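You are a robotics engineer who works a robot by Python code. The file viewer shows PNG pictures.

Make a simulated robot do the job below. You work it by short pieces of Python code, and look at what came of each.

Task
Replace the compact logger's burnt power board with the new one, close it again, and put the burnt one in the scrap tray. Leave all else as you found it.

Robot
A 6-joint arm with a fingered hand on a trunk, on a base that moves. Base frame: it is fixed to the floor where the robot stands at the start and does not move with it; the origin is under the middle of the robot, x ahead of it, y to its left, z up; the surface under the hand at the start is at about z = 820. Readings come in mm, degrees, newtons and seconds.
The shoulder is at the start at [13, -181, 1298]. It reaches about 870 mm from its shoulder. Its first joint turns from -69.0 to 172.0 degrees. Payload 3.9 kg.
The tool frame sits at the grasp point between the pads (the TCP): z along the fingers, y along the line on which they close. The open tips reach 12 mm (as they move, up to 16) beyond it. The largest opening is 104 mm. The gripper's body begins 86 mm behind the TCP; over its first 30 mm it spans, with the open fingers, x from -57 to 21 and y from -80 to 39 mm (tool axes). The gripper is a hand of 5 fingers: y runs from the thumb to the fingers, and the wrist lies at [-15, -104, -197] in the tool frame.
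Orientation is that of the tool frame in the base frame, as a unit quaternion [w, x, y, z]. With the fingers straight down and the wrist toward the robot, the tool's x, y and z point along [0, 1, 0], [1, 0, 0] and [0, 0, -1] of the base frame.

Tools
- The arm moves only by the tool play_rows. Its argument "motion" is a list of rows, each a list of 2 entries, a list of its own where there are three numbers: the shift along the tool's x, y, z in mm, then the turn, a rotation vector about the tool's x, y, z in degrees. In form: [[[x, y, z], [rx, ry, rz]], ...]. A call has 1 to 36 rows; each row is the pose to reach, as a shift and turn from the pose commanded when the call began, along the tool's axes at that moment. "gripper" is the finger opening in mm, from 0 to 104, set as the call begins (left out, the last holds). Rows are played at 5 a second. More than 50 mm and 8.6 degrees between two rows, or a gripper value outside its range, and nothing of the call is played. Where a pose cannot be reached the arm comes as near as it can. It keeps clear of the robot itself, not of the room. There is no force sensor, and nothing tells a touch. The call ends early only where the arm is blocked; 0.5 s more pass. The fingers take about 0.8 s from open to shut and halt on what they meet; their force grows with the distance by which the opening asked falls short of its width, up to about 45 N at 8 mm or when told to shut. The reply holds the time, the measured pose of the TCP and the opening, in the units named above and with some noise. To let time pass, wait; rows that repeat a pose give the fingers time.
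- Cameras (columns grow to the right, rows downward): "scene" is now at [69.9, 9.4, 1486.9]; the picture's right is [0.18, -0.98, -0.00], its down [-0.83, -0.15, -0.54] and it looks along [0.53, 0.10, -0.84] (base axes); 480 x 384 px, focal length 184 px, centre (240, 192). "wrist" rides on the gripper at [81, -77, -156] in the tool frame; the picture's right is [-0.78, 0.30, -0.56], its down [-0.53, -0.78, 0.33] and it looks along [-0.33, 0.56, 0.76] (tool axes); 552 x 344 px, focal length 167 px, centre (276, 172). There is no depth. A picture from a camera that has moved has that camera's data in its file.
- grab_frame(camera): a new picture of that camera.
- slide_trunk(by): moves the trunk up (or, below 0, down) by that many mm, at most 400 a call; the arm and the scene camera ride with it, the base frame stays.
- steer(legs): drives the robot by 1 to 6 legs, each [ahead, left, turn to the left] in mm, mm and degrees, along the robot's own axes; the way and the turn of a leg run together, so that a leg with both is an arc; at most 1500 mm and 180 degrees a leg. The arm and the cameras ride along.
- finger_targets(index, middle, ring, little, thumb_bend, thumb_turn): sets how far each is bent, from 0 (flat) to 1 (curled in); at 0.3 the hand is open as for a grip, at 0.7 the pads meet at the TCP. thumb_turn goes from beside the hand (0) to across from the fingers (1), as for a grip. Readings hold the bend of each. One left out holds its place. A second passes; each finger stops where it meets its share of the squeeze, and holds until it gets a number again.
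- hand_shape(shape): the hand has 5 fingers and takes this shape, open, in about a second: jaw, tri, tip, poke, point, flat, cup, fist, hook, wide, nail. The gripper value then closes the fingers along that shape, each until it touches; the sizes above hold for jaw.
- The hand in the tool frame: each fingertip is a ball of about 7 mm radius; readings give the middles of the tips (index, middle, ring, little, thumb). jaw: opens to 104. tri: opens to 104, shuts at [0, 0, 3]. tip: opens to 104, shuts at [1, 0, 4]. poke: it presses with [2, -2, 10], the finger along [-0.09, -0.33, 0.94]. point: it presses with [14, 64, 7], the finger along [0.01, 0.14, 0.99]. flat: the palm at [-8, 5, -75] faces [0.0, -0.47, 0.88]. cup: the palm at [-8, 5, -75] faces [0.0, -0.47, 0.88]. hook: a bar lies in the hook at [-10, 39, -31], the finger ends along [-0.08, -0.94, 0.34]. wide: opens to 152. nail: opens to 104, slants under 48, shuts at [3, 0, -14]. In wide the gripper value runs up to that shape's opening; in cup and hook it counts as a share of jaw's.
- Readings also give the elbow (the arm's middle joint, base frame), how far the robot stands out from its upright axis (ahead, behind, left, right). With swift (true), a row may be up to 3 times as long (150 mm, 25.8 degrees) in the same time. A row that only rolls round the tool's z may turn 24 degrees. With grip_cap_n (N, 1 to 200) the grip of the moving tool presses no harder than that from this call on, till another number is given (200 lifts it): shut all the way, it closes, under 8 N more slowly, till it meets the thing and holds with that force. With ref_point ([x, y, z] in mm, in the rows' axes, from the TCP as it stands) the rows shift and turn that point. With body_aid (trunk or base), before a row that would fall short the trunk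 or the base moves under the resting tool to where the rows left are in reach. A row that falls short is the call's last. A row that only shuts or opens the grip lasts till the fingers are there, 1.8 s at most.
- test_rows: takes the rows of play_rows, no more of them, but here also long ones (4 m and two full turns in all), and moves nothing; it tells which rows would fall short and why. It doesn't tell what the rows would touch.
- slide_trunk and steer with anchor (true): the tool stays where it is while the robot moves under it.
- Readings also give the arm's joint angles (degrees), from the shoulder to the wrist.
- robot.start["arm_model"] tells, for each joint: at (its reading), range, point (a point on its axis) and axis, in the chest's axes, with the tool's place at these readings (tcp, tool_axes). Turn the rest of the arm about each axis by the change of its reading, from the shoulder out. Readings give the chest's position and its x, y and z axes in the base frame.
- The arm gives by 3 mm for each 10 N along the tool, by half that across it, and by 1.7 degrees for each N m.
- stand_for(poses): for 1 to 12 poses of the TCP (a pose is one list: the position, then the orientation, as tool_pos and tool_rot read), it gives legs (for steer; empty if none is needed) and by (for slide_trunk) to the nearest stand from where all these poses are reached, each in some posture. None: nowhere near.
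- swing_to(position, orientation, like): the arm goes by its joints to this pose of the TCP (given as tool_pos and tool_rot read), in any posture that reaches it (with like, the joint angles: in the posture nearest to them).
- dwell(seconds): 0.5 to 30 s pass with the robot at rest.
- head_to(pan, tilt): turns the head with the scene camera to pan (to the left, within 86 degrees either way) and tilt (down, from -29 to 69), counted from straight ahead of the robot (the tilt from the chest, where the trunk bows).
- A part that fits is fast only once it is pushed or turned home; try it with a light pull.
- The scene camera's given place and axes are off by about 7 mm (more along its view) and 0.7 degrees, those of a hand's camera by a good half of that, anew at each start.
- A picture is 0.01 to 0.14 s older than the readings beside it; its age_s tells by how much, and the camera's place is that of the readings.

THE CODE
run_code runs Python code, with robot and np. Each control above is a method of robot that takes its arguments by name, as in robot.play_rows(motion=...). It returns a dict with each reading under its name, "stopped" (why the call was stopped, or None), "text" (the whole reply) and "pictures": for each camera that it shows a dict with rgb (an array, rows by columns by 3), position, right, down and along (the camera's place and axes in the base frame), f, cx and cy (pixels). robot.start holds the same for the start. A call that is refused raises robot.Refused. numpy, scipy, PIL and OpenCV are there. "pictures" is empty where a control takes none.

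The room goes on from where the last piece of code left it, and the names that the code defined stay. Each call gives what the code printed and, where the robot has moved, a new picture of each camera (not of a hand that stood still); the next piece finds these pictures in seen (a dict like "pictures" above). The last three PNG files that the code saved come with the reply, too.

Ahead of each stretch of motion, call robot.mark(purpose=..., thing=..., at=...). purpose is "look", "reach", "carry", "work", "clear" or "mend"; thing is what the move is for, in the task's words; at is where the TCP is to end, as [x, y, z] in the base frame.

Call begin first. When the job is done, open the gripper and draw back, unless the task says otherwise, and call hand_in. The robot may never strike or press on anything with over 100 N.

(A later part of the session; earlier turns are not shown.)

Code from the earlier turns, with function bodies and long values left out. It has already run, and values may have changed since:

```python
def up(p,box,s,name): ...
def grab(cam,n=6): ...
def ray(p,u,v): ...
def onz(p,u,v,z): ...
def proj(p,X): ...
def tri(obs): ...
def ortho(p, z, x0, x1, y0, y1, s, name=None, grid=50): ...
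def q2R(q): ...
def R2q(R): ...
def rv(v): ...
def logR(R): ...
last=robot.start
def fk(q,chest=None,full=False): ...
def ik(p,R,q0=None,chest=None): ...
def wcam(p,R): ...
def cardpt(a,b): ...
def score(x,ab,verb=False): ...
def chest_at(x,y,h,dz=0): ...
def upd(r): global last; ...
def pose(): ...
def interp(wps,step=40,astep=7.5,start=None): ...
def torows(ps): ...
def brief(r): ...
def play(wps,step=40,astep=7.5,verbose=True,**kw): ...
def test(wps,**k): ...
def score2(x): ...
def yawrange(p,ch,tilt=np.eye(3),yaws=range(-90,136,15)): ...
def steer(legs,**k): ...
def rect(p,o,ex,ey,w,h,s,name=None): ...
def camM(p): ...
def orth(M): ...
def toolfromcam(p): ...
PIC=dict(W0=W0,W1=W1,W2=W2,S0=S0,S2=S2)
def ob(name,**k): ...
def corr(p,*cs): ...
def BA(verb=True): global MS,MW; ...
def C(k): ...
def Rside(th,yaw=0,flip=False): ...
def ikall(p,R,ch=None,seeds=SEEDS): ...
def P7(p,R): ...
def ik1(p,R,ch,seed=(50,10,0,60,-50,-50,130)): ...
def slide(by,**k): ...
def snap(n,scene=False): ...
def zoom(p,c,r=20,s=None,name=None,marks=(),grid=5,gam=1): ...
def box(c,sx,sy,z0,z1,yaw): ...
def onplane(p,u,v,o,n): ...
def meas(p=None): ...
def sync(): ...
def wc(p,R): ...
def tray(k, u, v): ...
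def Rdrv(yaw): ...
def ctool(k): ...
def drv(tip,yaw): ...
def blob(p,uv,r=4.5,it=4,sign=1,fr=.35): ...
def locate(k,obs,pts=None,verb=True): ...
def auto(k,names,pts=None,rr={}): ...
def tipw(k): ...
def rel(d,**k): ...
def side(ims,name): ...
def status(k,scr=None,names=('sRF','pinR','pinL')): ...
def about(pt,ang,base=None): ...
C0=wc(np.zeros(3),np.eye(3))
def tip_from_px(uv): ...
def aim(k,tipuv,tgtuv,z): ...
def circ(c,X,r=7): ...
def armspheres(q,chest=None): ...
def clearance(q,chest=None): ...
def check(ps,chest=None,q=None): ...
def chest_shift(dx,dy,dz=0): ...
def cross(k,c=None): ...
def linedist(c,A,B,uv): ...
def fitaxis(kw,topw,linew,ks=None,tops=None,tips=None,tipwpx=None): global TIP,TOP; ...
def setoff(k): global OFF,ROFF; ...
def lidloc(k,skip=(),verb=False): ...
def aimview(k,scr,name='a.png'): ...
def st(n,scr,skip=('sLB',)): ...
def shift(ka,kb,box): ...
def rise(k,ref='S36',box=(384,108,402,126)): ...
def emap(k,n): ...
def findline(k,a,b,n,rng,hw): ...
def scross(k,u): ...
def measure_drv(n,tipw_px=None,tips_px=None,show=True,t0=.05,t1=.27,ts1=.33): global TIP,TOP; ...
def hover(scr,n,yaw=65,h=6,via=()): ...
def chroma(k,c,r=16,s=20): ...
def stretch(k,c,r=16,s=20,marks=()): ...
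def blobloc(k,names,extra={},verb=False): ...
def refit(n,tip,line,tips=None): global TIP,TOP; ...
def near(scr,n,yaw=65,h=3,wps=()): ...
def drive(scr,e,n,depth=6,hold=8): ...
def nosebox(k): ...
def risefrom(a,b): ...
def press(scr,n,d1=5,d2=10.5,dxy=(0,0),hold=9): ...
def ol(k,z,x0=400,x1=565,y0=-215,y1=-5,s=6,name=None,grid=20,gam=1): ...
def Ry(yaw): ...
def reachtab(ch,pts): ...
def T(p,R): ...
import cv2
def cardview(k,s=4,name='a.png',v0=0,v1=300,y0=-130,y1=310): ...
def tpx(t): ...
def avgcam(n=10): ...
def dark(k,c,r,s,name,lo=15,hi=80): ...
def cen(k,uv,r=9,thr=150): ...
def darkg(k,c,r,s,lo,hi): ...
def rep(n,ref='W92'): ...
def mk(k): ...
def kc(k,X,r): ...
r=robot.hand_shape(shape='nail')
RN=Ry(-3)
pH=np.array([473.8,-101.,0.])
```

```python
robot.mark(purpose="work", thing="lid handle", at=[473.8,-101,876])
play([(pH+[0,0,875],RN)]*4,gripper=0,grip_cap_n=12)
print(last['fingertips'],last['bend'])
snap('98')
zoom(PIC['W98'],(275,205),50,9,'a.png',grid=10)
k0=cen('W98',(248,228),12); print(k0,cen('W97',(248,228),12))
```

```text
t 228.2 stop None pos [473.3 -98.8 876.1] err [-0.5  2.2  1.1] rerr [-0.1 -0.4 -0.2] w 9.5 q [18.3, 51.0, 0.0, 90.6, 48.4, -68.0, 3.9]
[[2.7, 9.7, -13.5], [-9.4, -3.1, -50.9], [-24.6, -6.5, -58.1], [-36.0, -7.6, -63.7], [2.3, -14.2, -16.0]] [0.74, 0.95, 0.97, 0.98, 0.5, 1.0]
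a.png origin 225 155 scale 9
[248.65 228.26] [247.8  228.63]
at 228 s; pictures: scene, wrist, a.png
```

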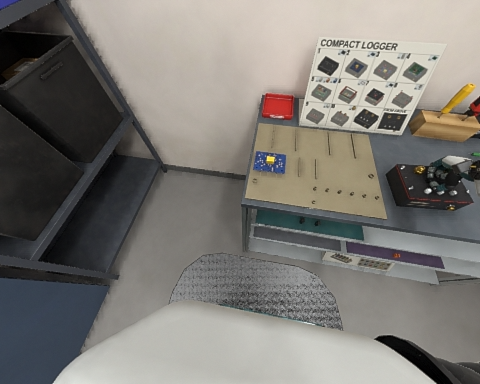

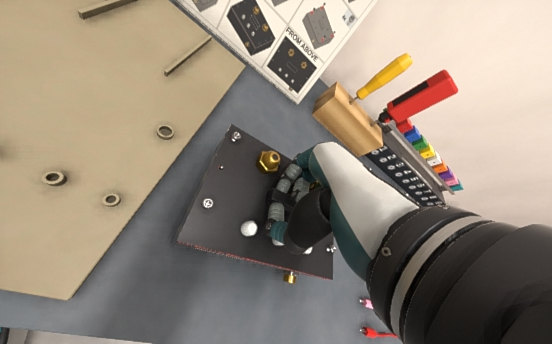

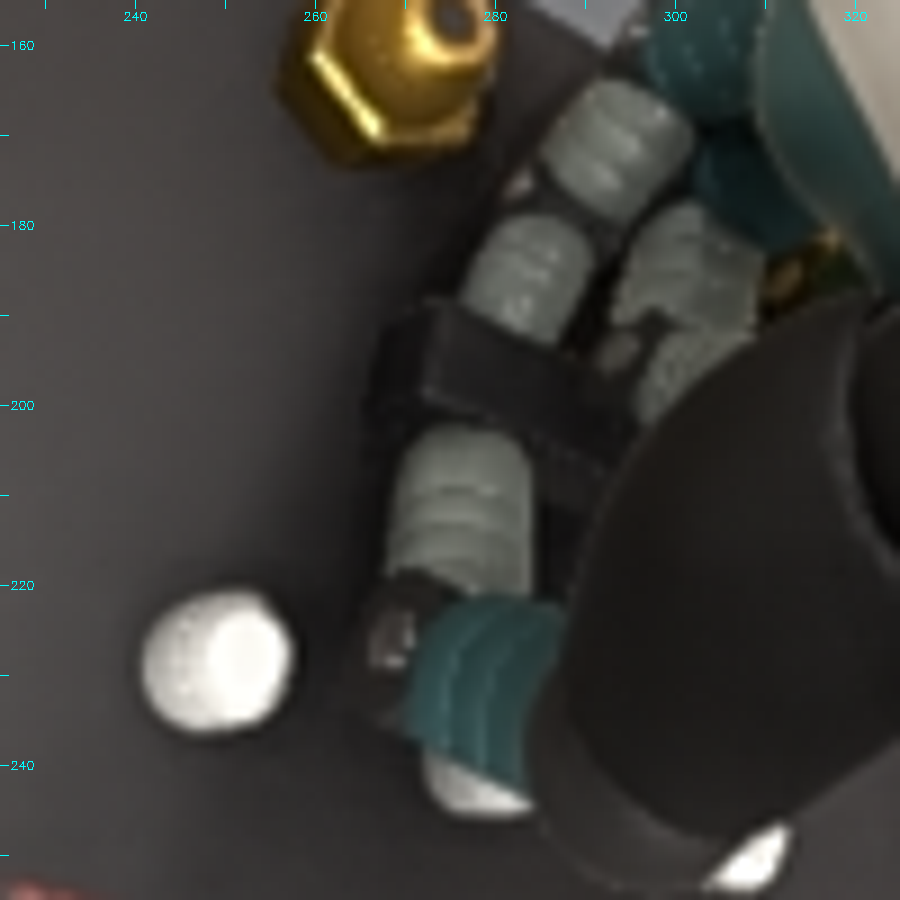

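```python
def rep(n,ref='W98'):
    print('knob',cen('W'+n,(248,228),12)-k0,'tubes',shift(ref,'W'+n,(35,120,180,210)),'jack',shift(ref,'W'+n,(280,270,300,288)))
for n,z in (('99',877.5),('100',880)):
    play([(pH+[0,0,z],RN)])
    print(last['fingertips'])
    snap(n); rep(n)
p=C('W98')
for X in ([432.8,-75.6,886.5],[425,77,830],[415,-165,850]):
    X=np.array(X,float); print(proj(p,X),proj(p,X-[0,0,1])-proj(p,X))
zoom(PIC['W100'],(260,210),90,5,'a.png',grid=20)
```

```text
t 229.0 stop None pos [473.7 -99.5 877.3] err [-0.1  1.5 -0.2] rerr [-0.1 -0.2  0. ] w 8.1 q [18.5, 51.0, 0.0, 90.6, 48.5, -68.3, 3.9]
[[2.7, 9.7, -13.5], [-8.7, -2.7, -55.6], [-25.1, -6.3, -64.3], [-36.7, -6.5, -69.0], [1.7, -13.8, -15.3]]
knob [-0.1  -0.13] tubes [ 0.93 -0.11] jack [-0.25 -0.24]
t 229.8 stop None pos [474.5 -99.7 884. ] err [0.7 1.3 4. ] rerr [-0.2 -0.8  0. ] w 7.2 q [18.6, 51.8, 0.0, 91.0, 49.1, -68.2, 4.1]
[[5.0, 9.6, -13.7], [-9.4, -2.1, -58.4], [-26.0, -5.2, -66.2], [-37.5, -6.5, -70.0], [2.1, -13.1, -14.5]]
knob [-3.37  0.7 ] tubes [0.56 1.71] jack [0.37 0.52]
[249.07 228.59] [-0.46  0.08]
[ 62.07 176.09] [0.49 0.38]
[292.43 271.45] [-0.51 -0.09]
a.png origin 170 120 scale 5
at 230 s; pictures: scene, wrist, a.png
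```

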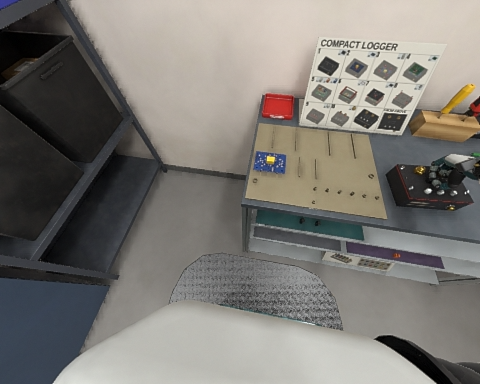

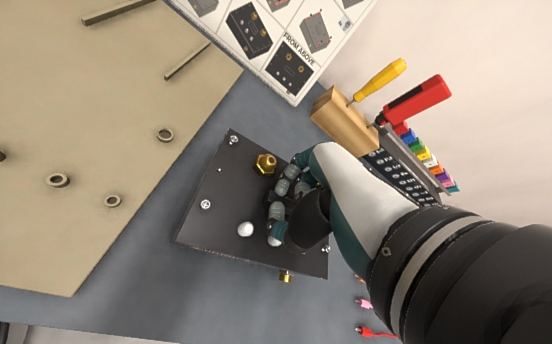

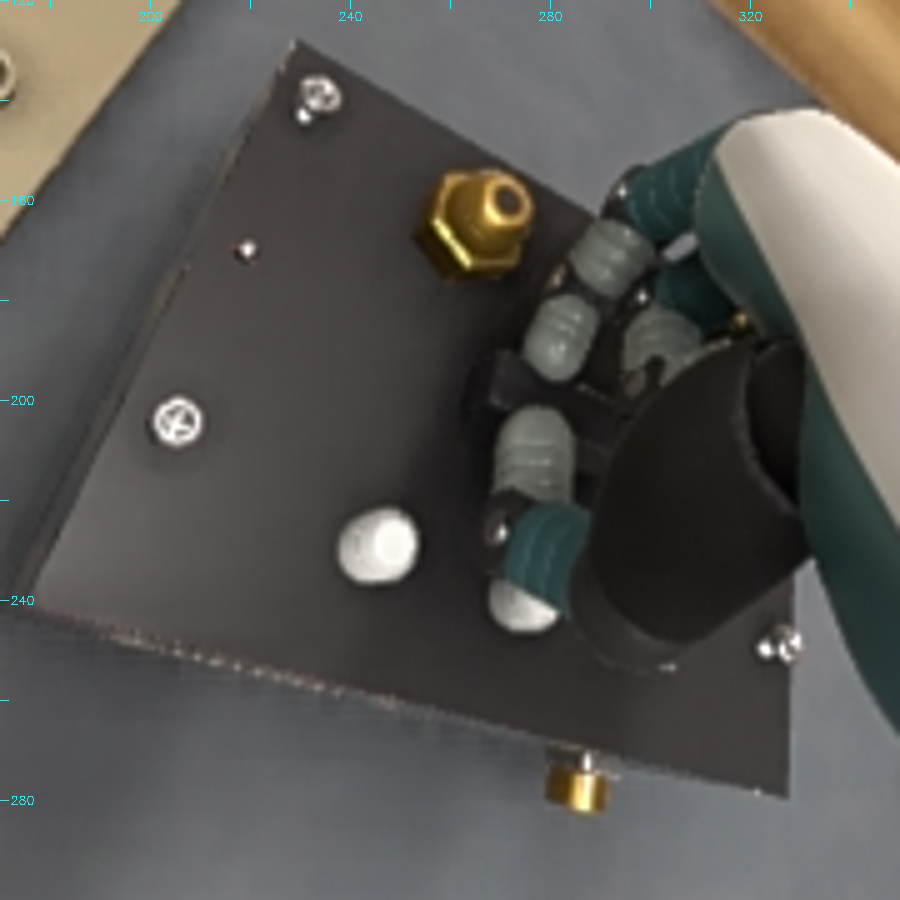

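```python
r=robot.dwell(seconds=0.6); upd(r); print(r['text'])
snap('101'); rep('101')
zoom(PIC['W101'],(275,205),50,9,'a.png',grid=10)
```

```text
clock: 230.3
tool_pos: [474.4, -100.0, 883.6]
tool_rot: [0.005, 0.725, 0.688, 0.003]
width: 7.0
shape: nail
bend: [0.75, 1.0, 1.0, 1.0, 0.5, 1.0]
fingertips: [[5.0, 9.6, -13.7], [-9.4, -2.1, -58.4], [-26.0, -5.2, -66.2], [-37.3, -4.5, -70.5], [2.1, -13.1, -14.5]]
joint angles: [18.6, 51.8, 0.0, 91.1, 49.1, -68.4, 4.2]
elbow: [69.2, -29.1, 1015.4]
trunk travel left (down, up): [-310.0, 147.0]
robot x, y, heading: [-39.9, 411.0, 0.2]
stands out: [566.0, 286.0, 284.0, 580.0]
chest position: [-54.3, 410.0, 1205.0]
chest axes: [[0.9983, 0.0046, -0.0588], [-0.0044, 1.0, 0.003], [0.0588, -0.0027, 0.9983]]
head pan, tilt: [10.1, 56.9]
knob [-3.48  0.38] tubes [0.32 1.47] jack [0.4 0.6]
a.png origin 225 155 scale 9
at 230 s; pictures: scene, wrist, a.png
```

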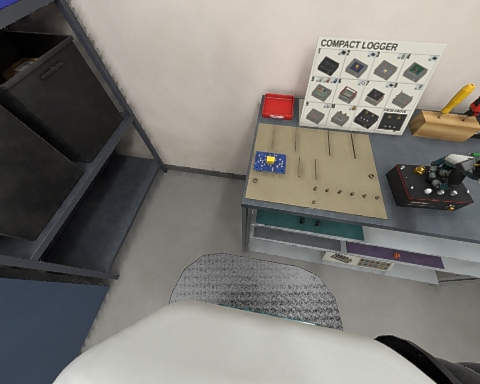

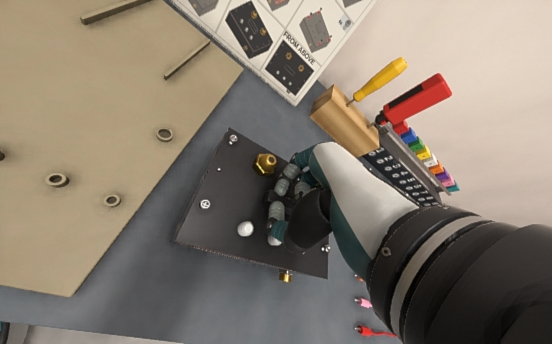

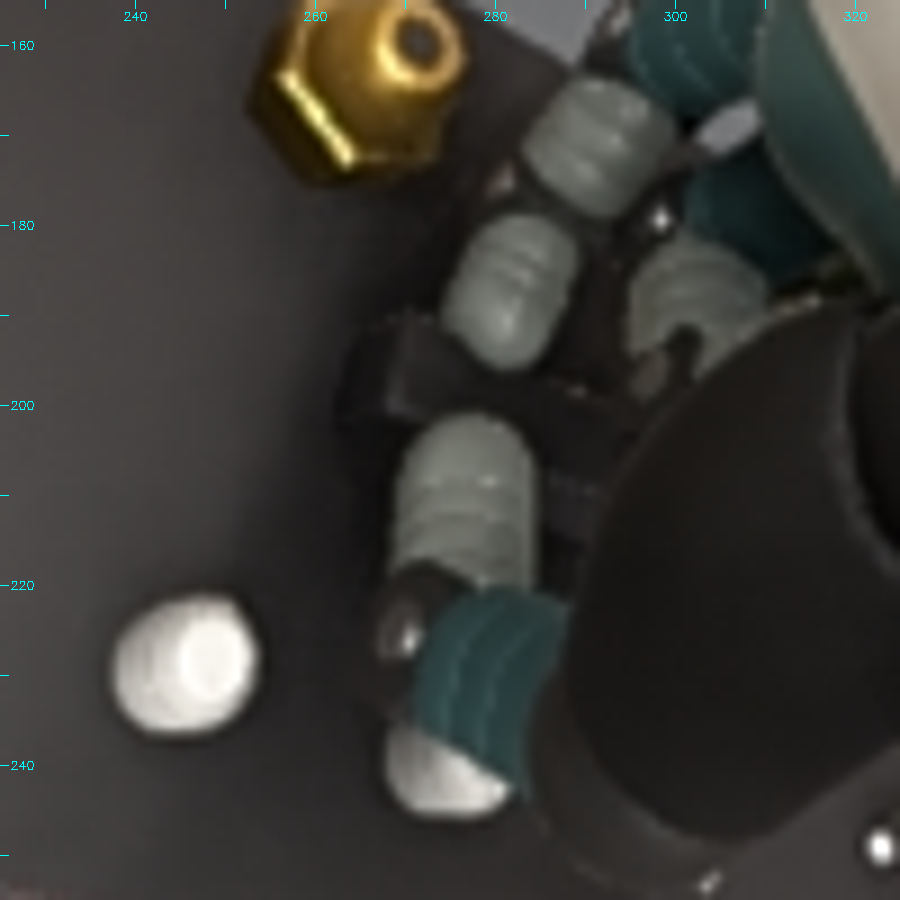

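```python
robot.mark(purpose="clear", thing="lid handle", at=[473.8,-101,880])
play([(pH+[0,0,880],RN)]*2,gripper=24)
print(last['text'])
snap('102'); rep('102')
zoom(PIC['W102'],(275,205),50,9,'a.png',grid=10)
```

```text
t 231.7 stop None pos [ 474.4 -101.   879.3] err [ 0.6  0.  -0.7] rerr [ 0.1 -0.2 -0.1] w 24.6 q [18.3, 51.5, 0.0, 91.0, 48.8, -68.3, 4.3]
clock: 231.7
tool_pos: [474.4, -101.0, 879.3]
tool_rot: [0.001, 0.726, 0.688, 0.002]
width: 24.6
shape: nail
bend: [0.71, 0.93, 0.96, 0.96, 0.5, 1.0]
fingertips: [[2.5, 18.7, -13.7], [-8.7, -4.6, -48.3], [-25.7, -7.2, -55.0], [-36.1, -8.4, -61.8], [2.1, -19.6, -14.3]]
joint angles: [18.3, 51.5, 0.0, 91.0, 48.8, -68.3, 4.3]
elbow: [66.6, -25.5, 1012.4]
joints allow a turn about the tool's z of: [140.0, -70.0]
trunk travel left (down, up): [-310.0, 147.0]
robot x, y, heading: [-39.9, 411.0, 0.2]
stands out: [574.0, 286.0, 284.0, 580.0]
chest position: [-54.7, 409.6, 1205.2]
chest axes: [[0.9982, 0.0046, -0.0595], [-0.0044, 1.0, 0.004], [0.0596, -0.0037, 0.9982]]
head pan, tilt: [10.1, 56.9]
knob [-1.82 -0.07] tubes [-0.22  0.3 ] jack [-2.26 -1.12]
a.png origin 225 155 scale 9
at 232 s; pictures: scene, wrist, a.png
```

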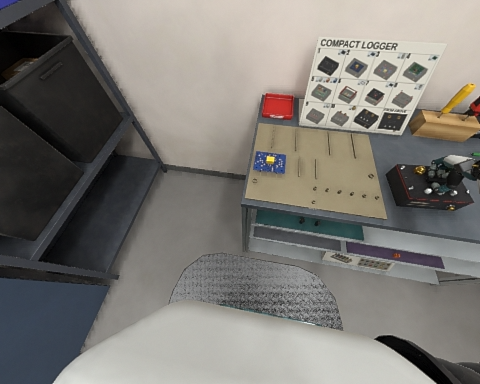

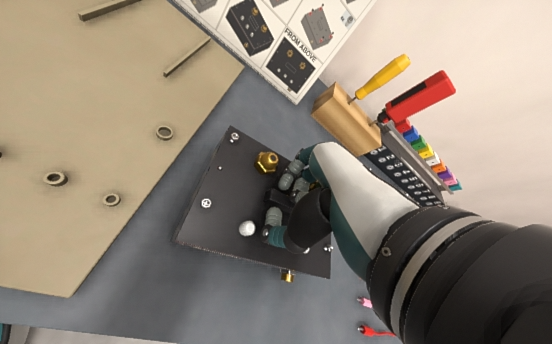

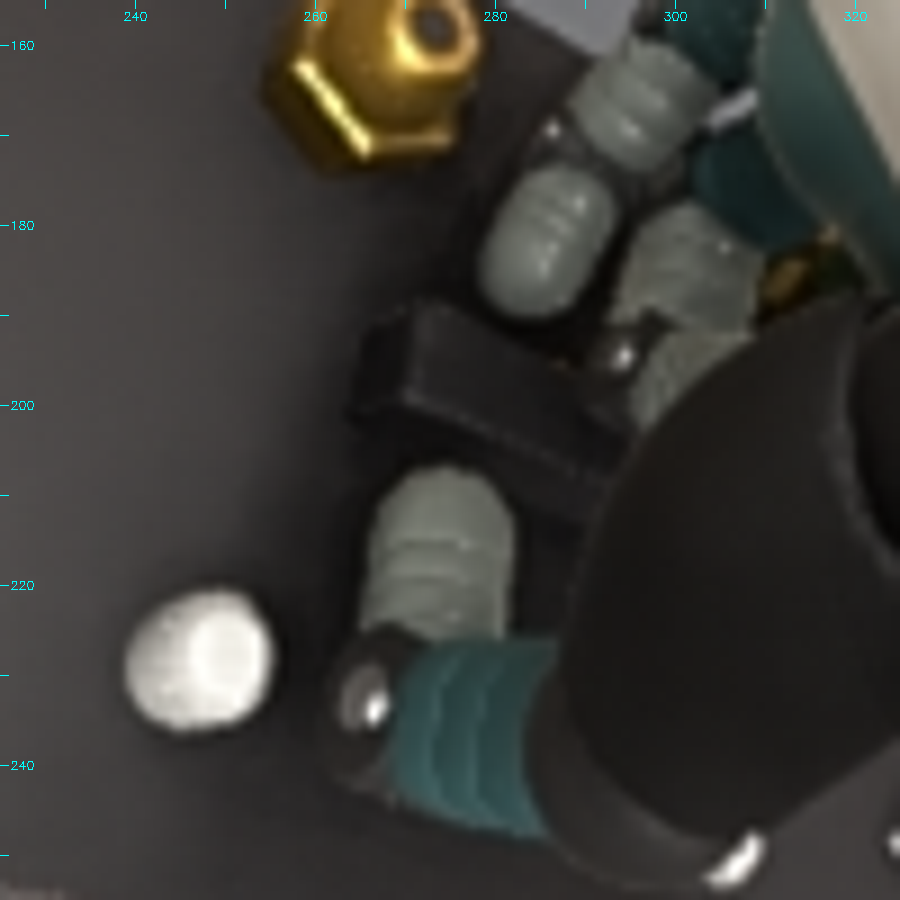

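```python
R4=Ry(4.2)
PN=np.array([2.3,1.5,0.])
def tcp_for(X,R,z,pn=None):
    pn=PN if pn is None else pn
    q=np.array([X[0],X[1],0.])-R@np.array([pn[0],pn[1],0.]); q[2]=z; return q
S_LF=np.array([438.0,-30.7])
robot.mark(purpose="reach", thing="front-left lid screw", at=tcp_for(S_LF,R4,876).round(1).tolist())
play([(pH+[0,0,890],RN),(pH+[-3,6,903],RN),(tcp_for(S_LF,R4,903)+[8,-14,0],R4),(tcp_for(S_LF,R4,895),R4),(tcp_for(S_LF,R4,886),R4)],gripper=19,grip_cap_n=5)
print(last['fingertips'])
snap('103')
p=C('W103')
zoom(PIC['W103'],(278,203),30,15,'a.png',grid=10,marks=[tpx(t) for t in (last['fingertips'][0],last['fingertips'][4])]+[proj(p,np.array([438,-30.7,z])) for z in (882,890.7)])
```

```text
t 233.5 stop None pos [435.6 -31.4 884.3] err [-1.1  1.7 -1.7] rerr [ 0.2 -0.3 -0.1] w 18.6 q [4.7, 59.0, 0.0, 108.5, 52.4, -64.2, 13.2]
[[2.8, 16.7, -14.2], [-8.9, -3.9, -47.3], [-25.7, -7.2, -55.0], [-36.1, -8.4, -61.8], [2.0, -17.6, -14.8]]
a.png origin 248 173 scale 15
at 233 s; pictures: scene, wrist, a.png
```

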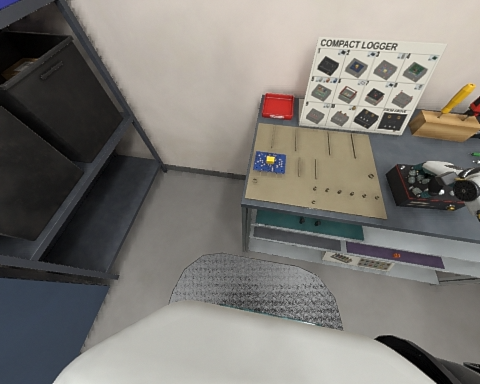

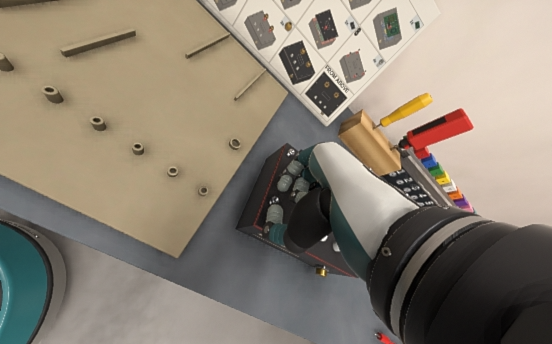

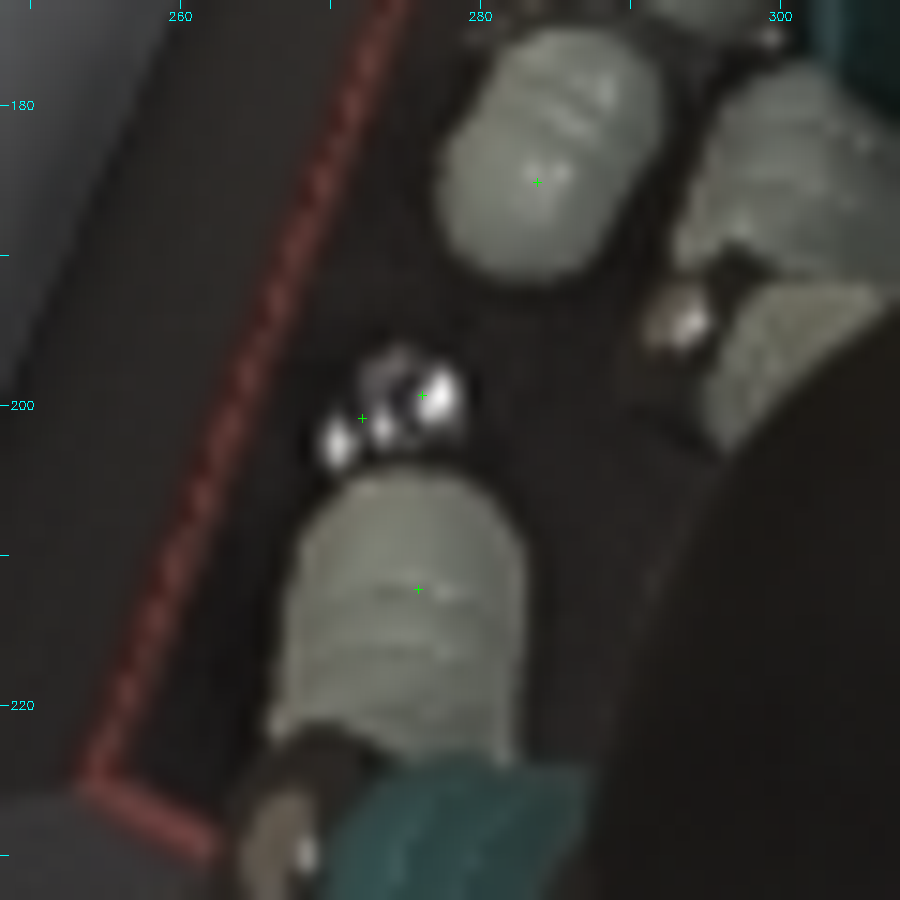

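```python
def tray(u,v,z):
    d=np.array(C0['along'])+np.array(C0['right'])*(u-276)/C0['f']+np.array(C0['down'])*(v-172)/C0['f']
    t=(z-C0['position'][2])/d[2]; return np.array(C0['position'])+t*d
print(tray(275.5,199.5,-6),tray(275.5,199.5,-5))
pS=tcp_for(S_LF,R4,0)+[0.5,-0.3,0]
play([(pS+[0,0,z],R4) for z in (880,876.5,875.5)])
snap('104')
robot.mark(purpose="work", thing="front-left lid screw", at=(pS+[0,0,876]).round(1).tolist())
play([(pS+[0,0,875.7],R4)]*4,gripper=0,grip_cap_n=5)
print(last['fingertips'])
snap('105')
zoom(PIC['W104'],(278,203),30,12,'a.png',grid=10)
zoom(PIC['W105'],(278,203),30,12,'b.png',grid=10)
```

```text
[ 2.85 -0.56 -6.  ] [ 2.34 -0.04 -5.  ]
t 234.3 stop None pos [438.3 -33.3 876.4] err [1.1 0.1 0.9] rerr [ 0.  -0.3 -0.1] w 19.0 q [4.9, 57.2, 0.0, 107.3, 51.4, -64.0, 11.7]
t 235.6 stop None pos [438.3 -33.  876.6] err [1.1 0.4 0.9] rerr [ 0.1 -0.4  0. ] w 0.7 q [4.9, 57.4, 0.0, 107.3, 51.5, -64.1, 11.8]
[[4.3, 4.6, -13.8], [-8.4, -4.2, -49.4], [-24.7, -6.6, -57.7], [-36.0, -7.9, -64.5], [1.6, -9.7, -16.5]]
a.png origin 248 173 scale 12
b.png origin 248 173 scale 12
at 236 s; pictures: scene, wrist, a.png, b.png
```

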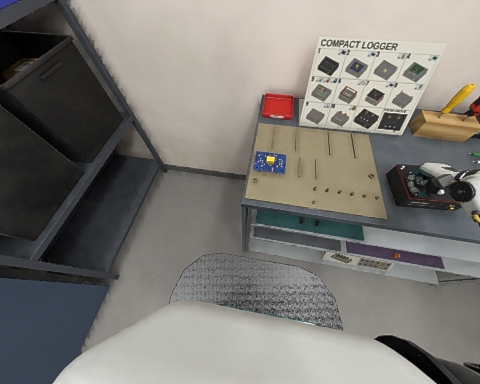

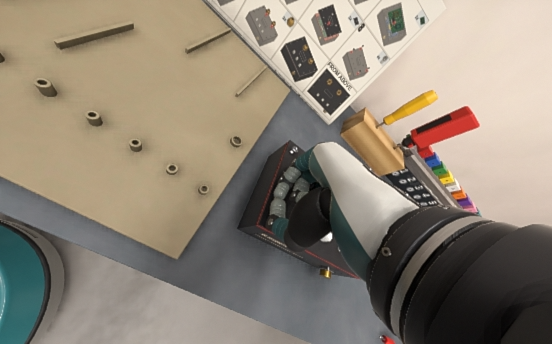

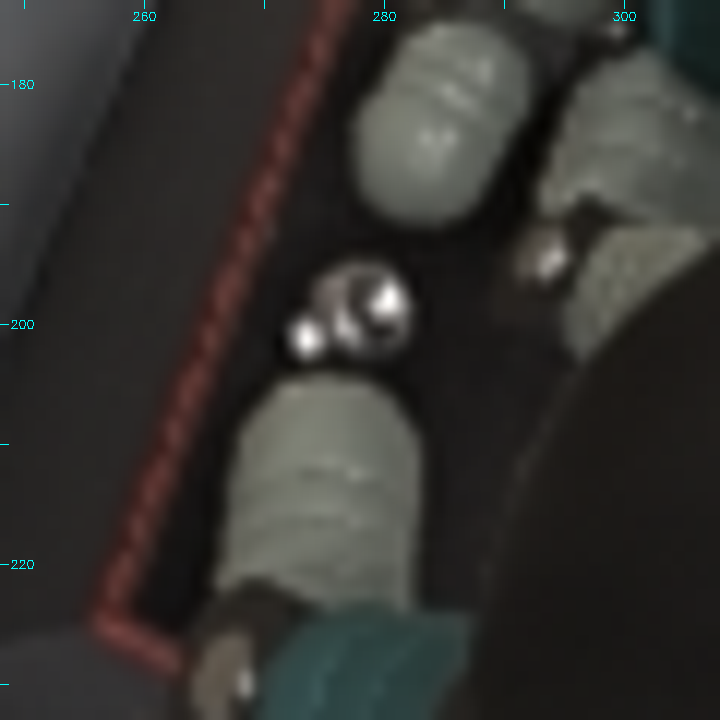

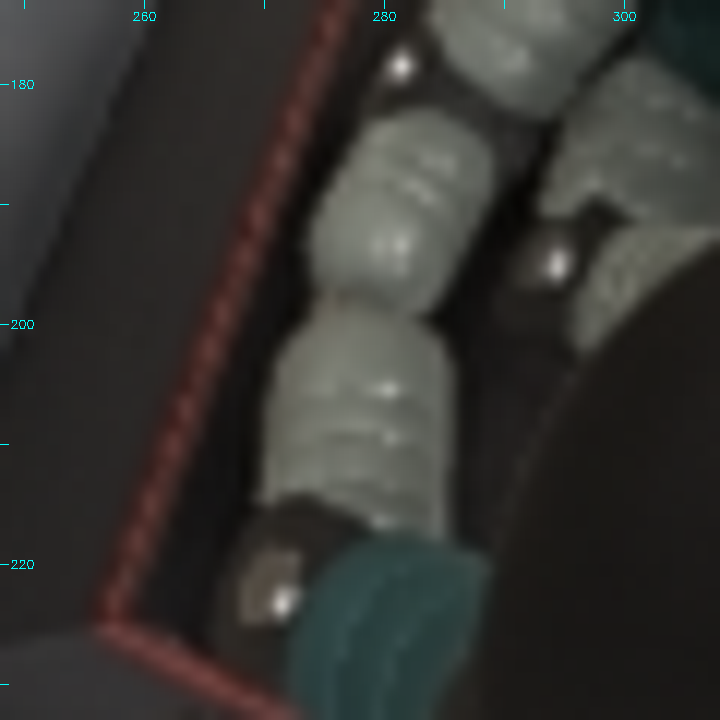

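```python
robot.mark(purpose="carry", thing="front-left lid screw", at=(pS+[0,0,896]).round(1).tolist())
play([(pS+[0,0,z],R4) for z in (879,884,890,896)])
print(last['fingertips'])
snap('106',True)
zoom(PIC['W106'],(275,203),30,15,'a.png',grid=10,gam=0.7)
```

```text
t 237.0 stop None pos [437.1 -32.9 895.6] err [-0.1  0.5 -0.4] rerr [-0.1 -0.4  0. ] w 0.2 q [5.0, 60.7, 0.0, 109.0, 53.8, -64.5, 14.0]
[[5.4, 5.4, -14.3], [-9.6, -2.7, -53.9], [-25.2, -5.2, -61.7], [-36.6, -7.3, -67.4], [3.3, -9.0, -15.6]]
a.png origin 245 173 scale 15
at 237 s; pictures: scene, wrist, a.png
```

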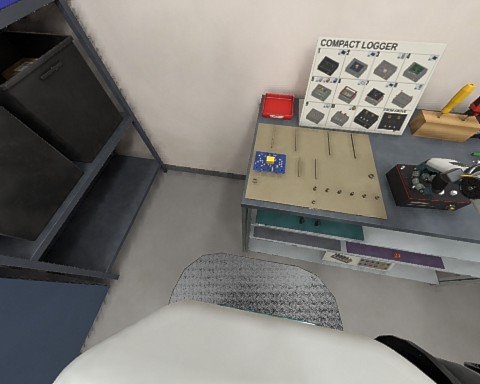

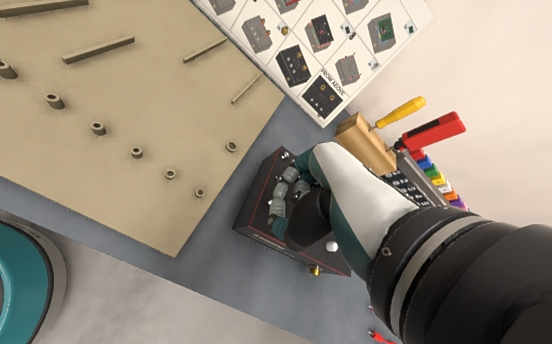

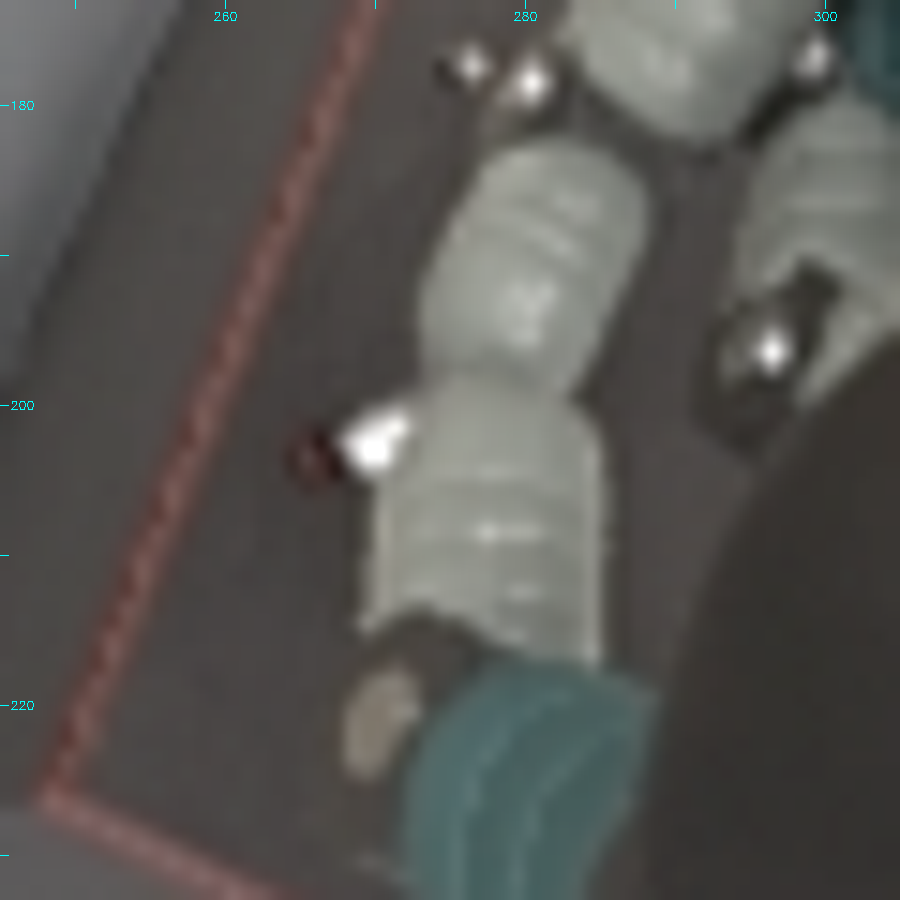

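```python
zoom(PIC['W106'],(150,150),70,8,'a.png',grid=10)
zoom(PIC['W106'],(55,95),60,9,'b.png',grid=10)
for k in ('W67','W2','W68','W95','W103'):
    print(k,[np.round(proj(C(k),np.array([425,y,835.]))).tolist() for y in (35,77,119,161,203,245)])
```

```text
a.png origin 80 80 scale 8
b.png origin -5 35 scale 9
W67 [[439.0, 323.0], [437.0, 359.0], [436.0, 402.0], [434.0, 454.0], [432.0, 518.0], [430.0, 599.0]]
W2 [[120.0, 412.0], [74.0, 404.0], [21.0, 395.0], [-39.0, 384.0], [-110.0, 372.0], [-194.0, 357.0]]
W68 [[130.0, 191.0], [98.0, 174.0], [63.0, 154.0], [23.0, 132.0], [-22.0, 107.0], [-73.0, 79.0]]
W95 [[129.0, 191.0], [90.0, 170.0], [46.0, 145.0], [-5.0, 117.0], [-64.0, 84.0], [-135.0, 45.0]]
W103 [[208.0, 189.0], [177.0, 169.0], [142.0, 146.0], [102.0, 121.0], [56.0, 91.0], [2.0, 56.0]]
at 237 s; pictures: a.png, b.png
```

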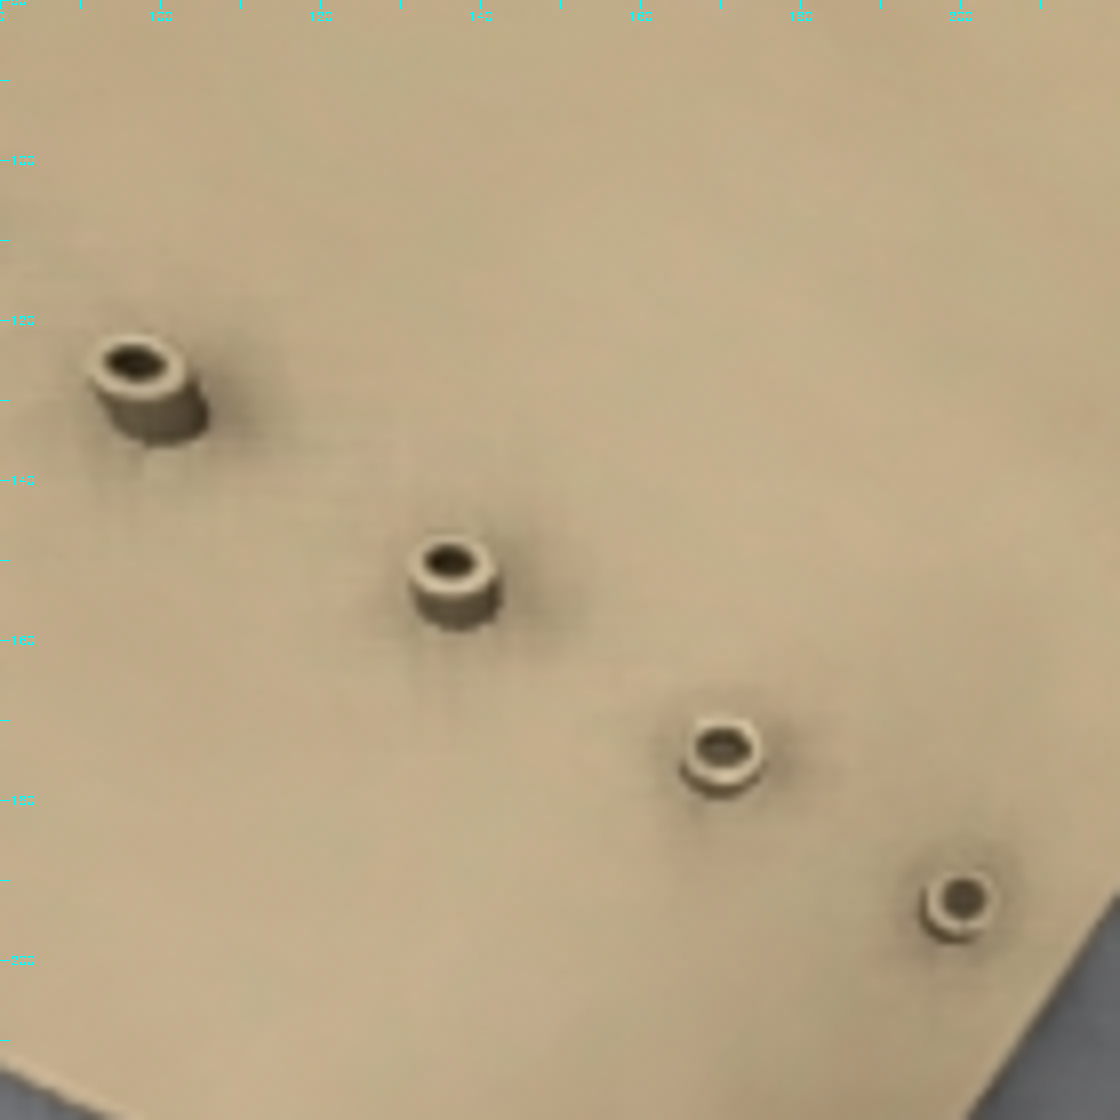

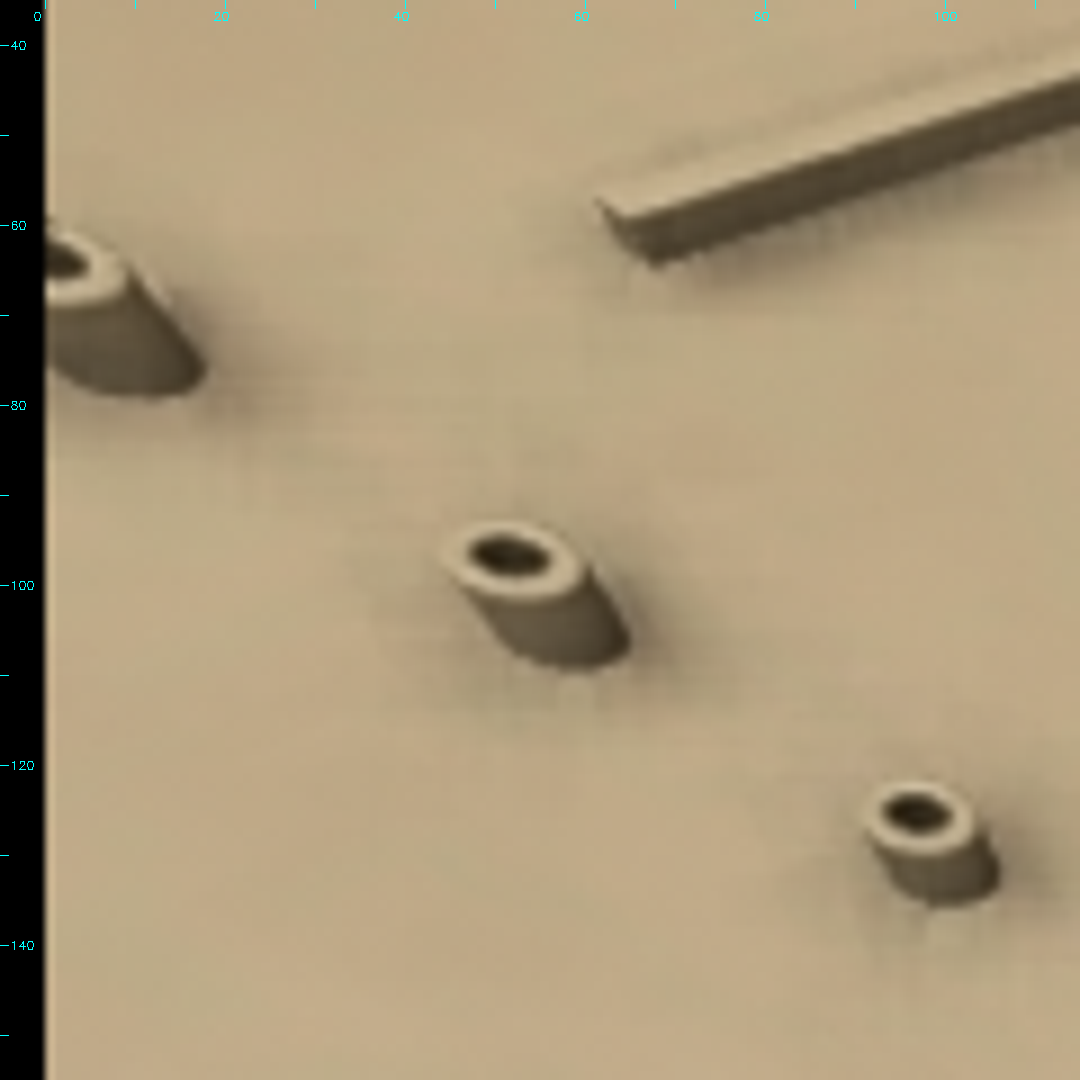

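```python
def dcen(k,uv,r=5):
    im=PIC[k]['rgb'].astype('f4').mean(2); c=np.array(uv,float)
    for i in range(4):
        u,v=int(round(c[0])),int(round(c[1]))
        if u-r<0 or v-r<0 or u+r>=im.shape[1] or v+r>=im.shape[0]: return None
        sub=im[v-r:v+r+1,u-r:u+r+1]
        from scipy import ndimage as ni
        big=cv2.resize(sub,None,fx=5,fy=5,interpolation=cv2.INTER_CUBIC)
        j=np.unravel_index(np.argmin(big+0.02*((np.mgrid[:big.shape[0],:big.shape[1]]-(big.shape[0]-1)/2)**2).sum(0)),big.shape)
        lo=big[j]; hi=np.percentile(big,90)
        lab,n=ni.label(big<lo+0.4*(hi-lo)); m=lab==lab[j]
        Y,X=np.nonzero(m); c=np.array([u-r+(X.mean()+.5)/5-.5,v-r+(Y.mean()+.5)/5-.5])
    return c
TUBE={}
for i,(uv,z) in enumerate((((136.2,150.2),836),((96.7,125.3),836),((51.8,96.6),836),((0,63.8),836))):
    X=onz(C('W106'),*uv,z); obs=[]
    for k in ('W106','W103','W105','W95','W68','W97','W81','W53','W57','W58','W63','W11','W47'):
        c=proj(C(k),X)
        if not(0<c[0]<552 and 0<c[1]<344): continue
        b=dcen(k,c,4 if C(k)['position'][2]<1150 else 3)
        if b is not None and np.linalg.norm(b-c)<4: obs.append((k,b))
    if len(obs)>1:
        Y,res=tri([(C(k),*b) for k,b in obs]); TUBE[i]=Y
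        print(i,np.round(X,1),np.round(Y,1),[(k,np.round(r,1).tolist()) for (k,b),r in zip(obs,res)])
    else: print(i,X,obs)
p=C('W106')
print('bottom centres',onz(p,59,104.7,823),onz(p,99.7,131.3,823),onz(p,137,154.5,823))
print('hole dia',np.linalg.norm(onz(p,47.3,96,836)-onz(p,56.5,97.3,836)),'outer',np.linalg.norm(onz(p,43.8,96,836)-onz(p,60.3,98,836)))
```

```text
0 [420.4 122.1 836. ] [423.2 124.9 829. ] [('W106', [0.6, -0.0]), ('W103', [-1.4, 0.7]), ('W105', [-2.1, 0.1]), ('W95', [2.6, 0.8]), ('W68', [1.8, 0.1]), ('W81', [4.8, 0.4]), ('W53', [-1.8, -0.1]), ('W57', [1.3, 0.6]), ('W47', [-1.3, 0.1])]
1 [420.4 163.8 836. ] [425.1 169.7 822.6] [('W106', [1.8, 0.9]), ('W103', [-0.1, 1.9]), ('W105', [-0.5, 1.6]), ('W68', [4.8, 0.5]), ('W53', [-1.3, 0.5]), ('W57', [-1.4, -0.5]), ('W47', [-0.0, 0.0])]
2 [420.8 205.3 836. ] [426.5 215.5 818.9] [('W106', [3.0, 1.5]), ('W103', [1.3, 2.9]), ('W105', [1.3, 2.7]), ('W53', [-1.2, -0.2]), ('W57', [-1.6, -0.4]), ('W47', [0.3, -0.3])]
3 [421.  246.4 836. ] [422.8 243.8 829.9] [('W53', [0.1, 0.0]), ('W57', [-0.1, -0.3]), ('W47', [-0.0, 0.3])]
bottom centres [421.9  205.04 823.  ] [420.77 164.1  823.  ] [420.76 122.54 823.  ]
hole dia 5.616601036058753 outer 10.064837924434714
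at 237 s; pictures: none, as the robot has not moved
```

```python
hc=dcen('W106',(266,203.5),3); print(hc)
zt=ctool('W106') if False else None
pt,Rt=toolfromcam(PIC['W106']); print(pt)
for z in (12.6,13.6,14.6): print(tray(*hc,z))
AX=tray(*hc,13.6)[:2]
print([ (z,tpx([AX[0],AX[1],z])) for z in (-14,-6,0,3,6,9)])
TUBES=[np.array([420.6,122.3]),np.array([420.6,164.]),np.array([421.,205.3]),np.array([421.,246.5])]
for t in TUBES:
    print(check([(tcp_for(t,R4,835),R4)]))
im=zoom(PIC['W106'],(270,203),10,45,'a.png',grid=5,gam=0.8,marks=[tpx([AX[0],AX[1],z]) for z in (-6,0,3,6,9,13.6)])
```

```text
[266.34 202.81]
[436.88 -32.62 895.88]
[ 3.75 -1.35 12.6 ]
[ 3.3 -0.9 13.6]
[ 2.84 -0.44 14.6 ]
[(-14, array([279.1, 198.1])), (-6, array([275.1, 199.6])), (0, array([272.3, 200.6])), (3, array([270.9, 201.1])), (6, array([269.6, 201.6])), (9, array([268.3, 202.1]))]
(0.0, 24.6, [7, 21, 119, 20, -84, 7], (82, 'bench', 13))
(0.0, 23.8, [9, 9, 120, 10, -88, 1], (82, 'bench', 13))
(0.0, 20.3, [10, -3, 120, 0, -90, -5], (82, 'bench', 13))
(0.0, 9.3, [11, -14, 118, -10, -88, -10], (82, 'bench', 13))
a.png origin 260 193 scale 45
at 237 s; pictures: a.png
```

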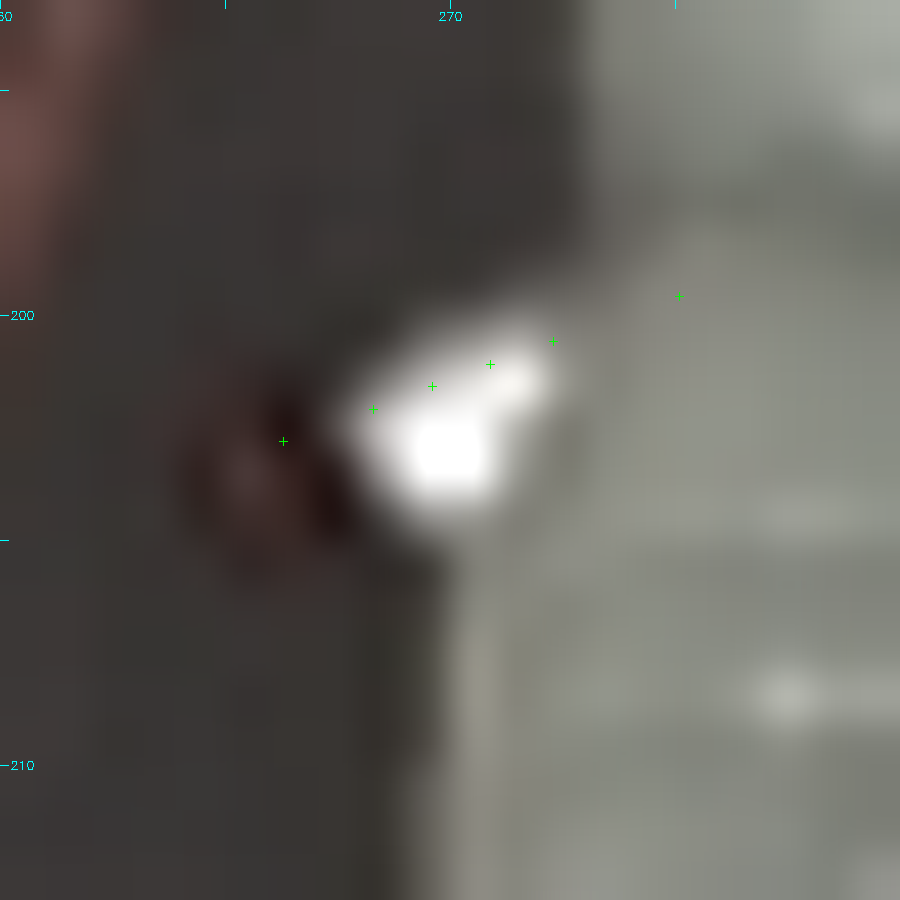

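```python
AX=tray(266.2,203.7,13.6)[:2]; print(AX)
robot.mark(purpose="carry", thing="front-left lid screw", at=tcp_for(TUBES[0],R4,836,AX).round(1).tolist())
t0=tcp_for(TUBES[0],R4,0,AX)
play([(pS+[-2,12,901],R4),(pS*0.55+t0*0.45+[0,0,895],R4),(t0+[0,-12,866],R4),(t0+[0,0,852],R4),(t0+[0,0,847],R4)])
print(last['fingertips'])
snap('107')
pt,Rt=toolfromcam(PIC['W107']); print(pt)
zoom(PIC['W107'],(270,203),14,32,'a.png',grid=5,gam=0.8,marks=[tpx([AX[0],AX[1],z]) for z in (6.3,pt[2]-836)])
```

```text
[ 3.05 -2.01]
t 238.8 stop None pos [424.  119.3 847.1] err [ 1.2 -0.1  0.1] rerr [-0.1 -0.4  0. ] w 0.2 q [8.5, 21.3, 0.0, 120.2, 20.2, -85.9, 7.2]
[[5.4, 5.4, -14.3], [-9.6, -2.7, -53.9], [-25.2, -5.2, -61.7], [-36.6, -7.3, -67.4], [2.0, -9.7, -15.7]]
[424.03 118.63 847.97]
a.png origin 256 189 scale 32
at 239 s; pictures: scene, wrist, a.png
```

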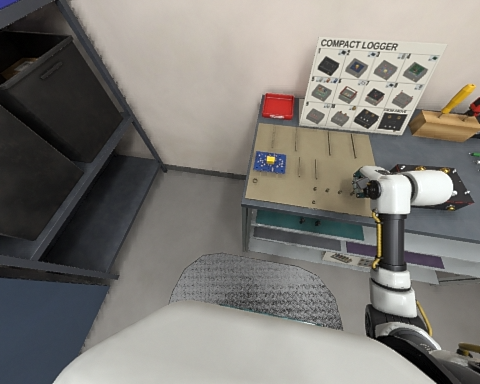

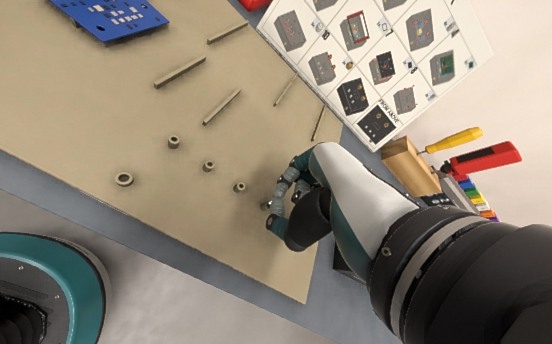

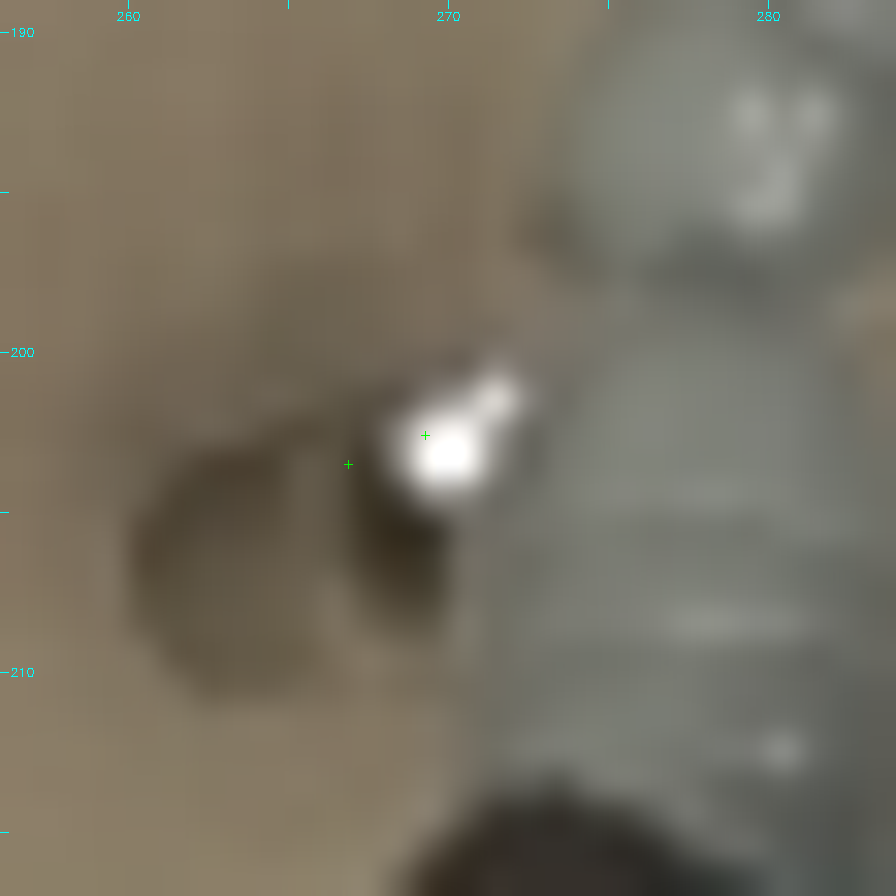

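```python
p=C('W107'); pt,Rt=toolfromcam(PIC['W107'])
cs=[dcen('W107',uv,3) for uv in ((240.5,186),(209,164),(174,139.5))]
print(cs)
zt=847.5-836
Q=np.array([tray(*c,zt) for c in cs]); print(Q)
d=(Q[2]-Q[0])/2; q0=Q.mean(0)-2*d; print('extrap',q0,tpx(q0),'direct',tray(269,205.8,zt))
for i,c in enumerate(cs):
    obs=[(p,*c)]
    for k in ('W106','W103','W105','W53','W57','W47'):
        cc=proj(C(k),np.r_[TUBES[i+1],836])
        if 3<cc[0]<548 and 3<cc[1]<340:
            b=dcen(k,cc,4 if k in('W106','W103','W105') else 3)
            if b is not None: obs.append((C(k),*b))
    X,res=tri(obs); print(np.round(X,1),np.round(res,1).tolist())
zoom(PIC['W107'],(240,187),14,32,'a.png',grid=5,gam=0.8,marks=[cs[0]])
print('top/bottom',tray(*cs[0],zt),tray(237,189,zt+13))
```

```text
[array([240.8 , 185.53]), array([209.46, 163.63]), array([173.58, 138.7 ])]
[[ 42.14   0.43  11.5 ]
 [ 83.6    3.63  11.5 ]
 [124.99   6.7   11.5 ]]
extrap [ 0.74 -2.68 11.5 ] [268.4 204.8] direct [-0.5  -3.47 11.5 ]
[422.3 162.1 832.6] [[-1.9, -0.4], [4.5, 2.1], [2.6, 3.0], [2.1, 2.4], [-1.1, 0.2], [-1.2, -0.8], [-1.2, 0.2]]
[422.3 204.  832.4] [[-1.8, -0.1], [5.5, 2.9], [3.6, 3.9], [3.3, 3.3], [-1.1, -0.2], [-1.3, -0.5], [-1.4, 0.2]]
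[423.6 245.4 828.7] [[-0.5, 1.3], [-0.1, -0.2], [-0.2, -0.5], [0.1, 0.0]]
a.png origin 226 173 scale 32
top/bottom [42.14  0.43 11.5 ] [41.32  0.07 24.5 ]
at 239 s; pictures: a.png
```

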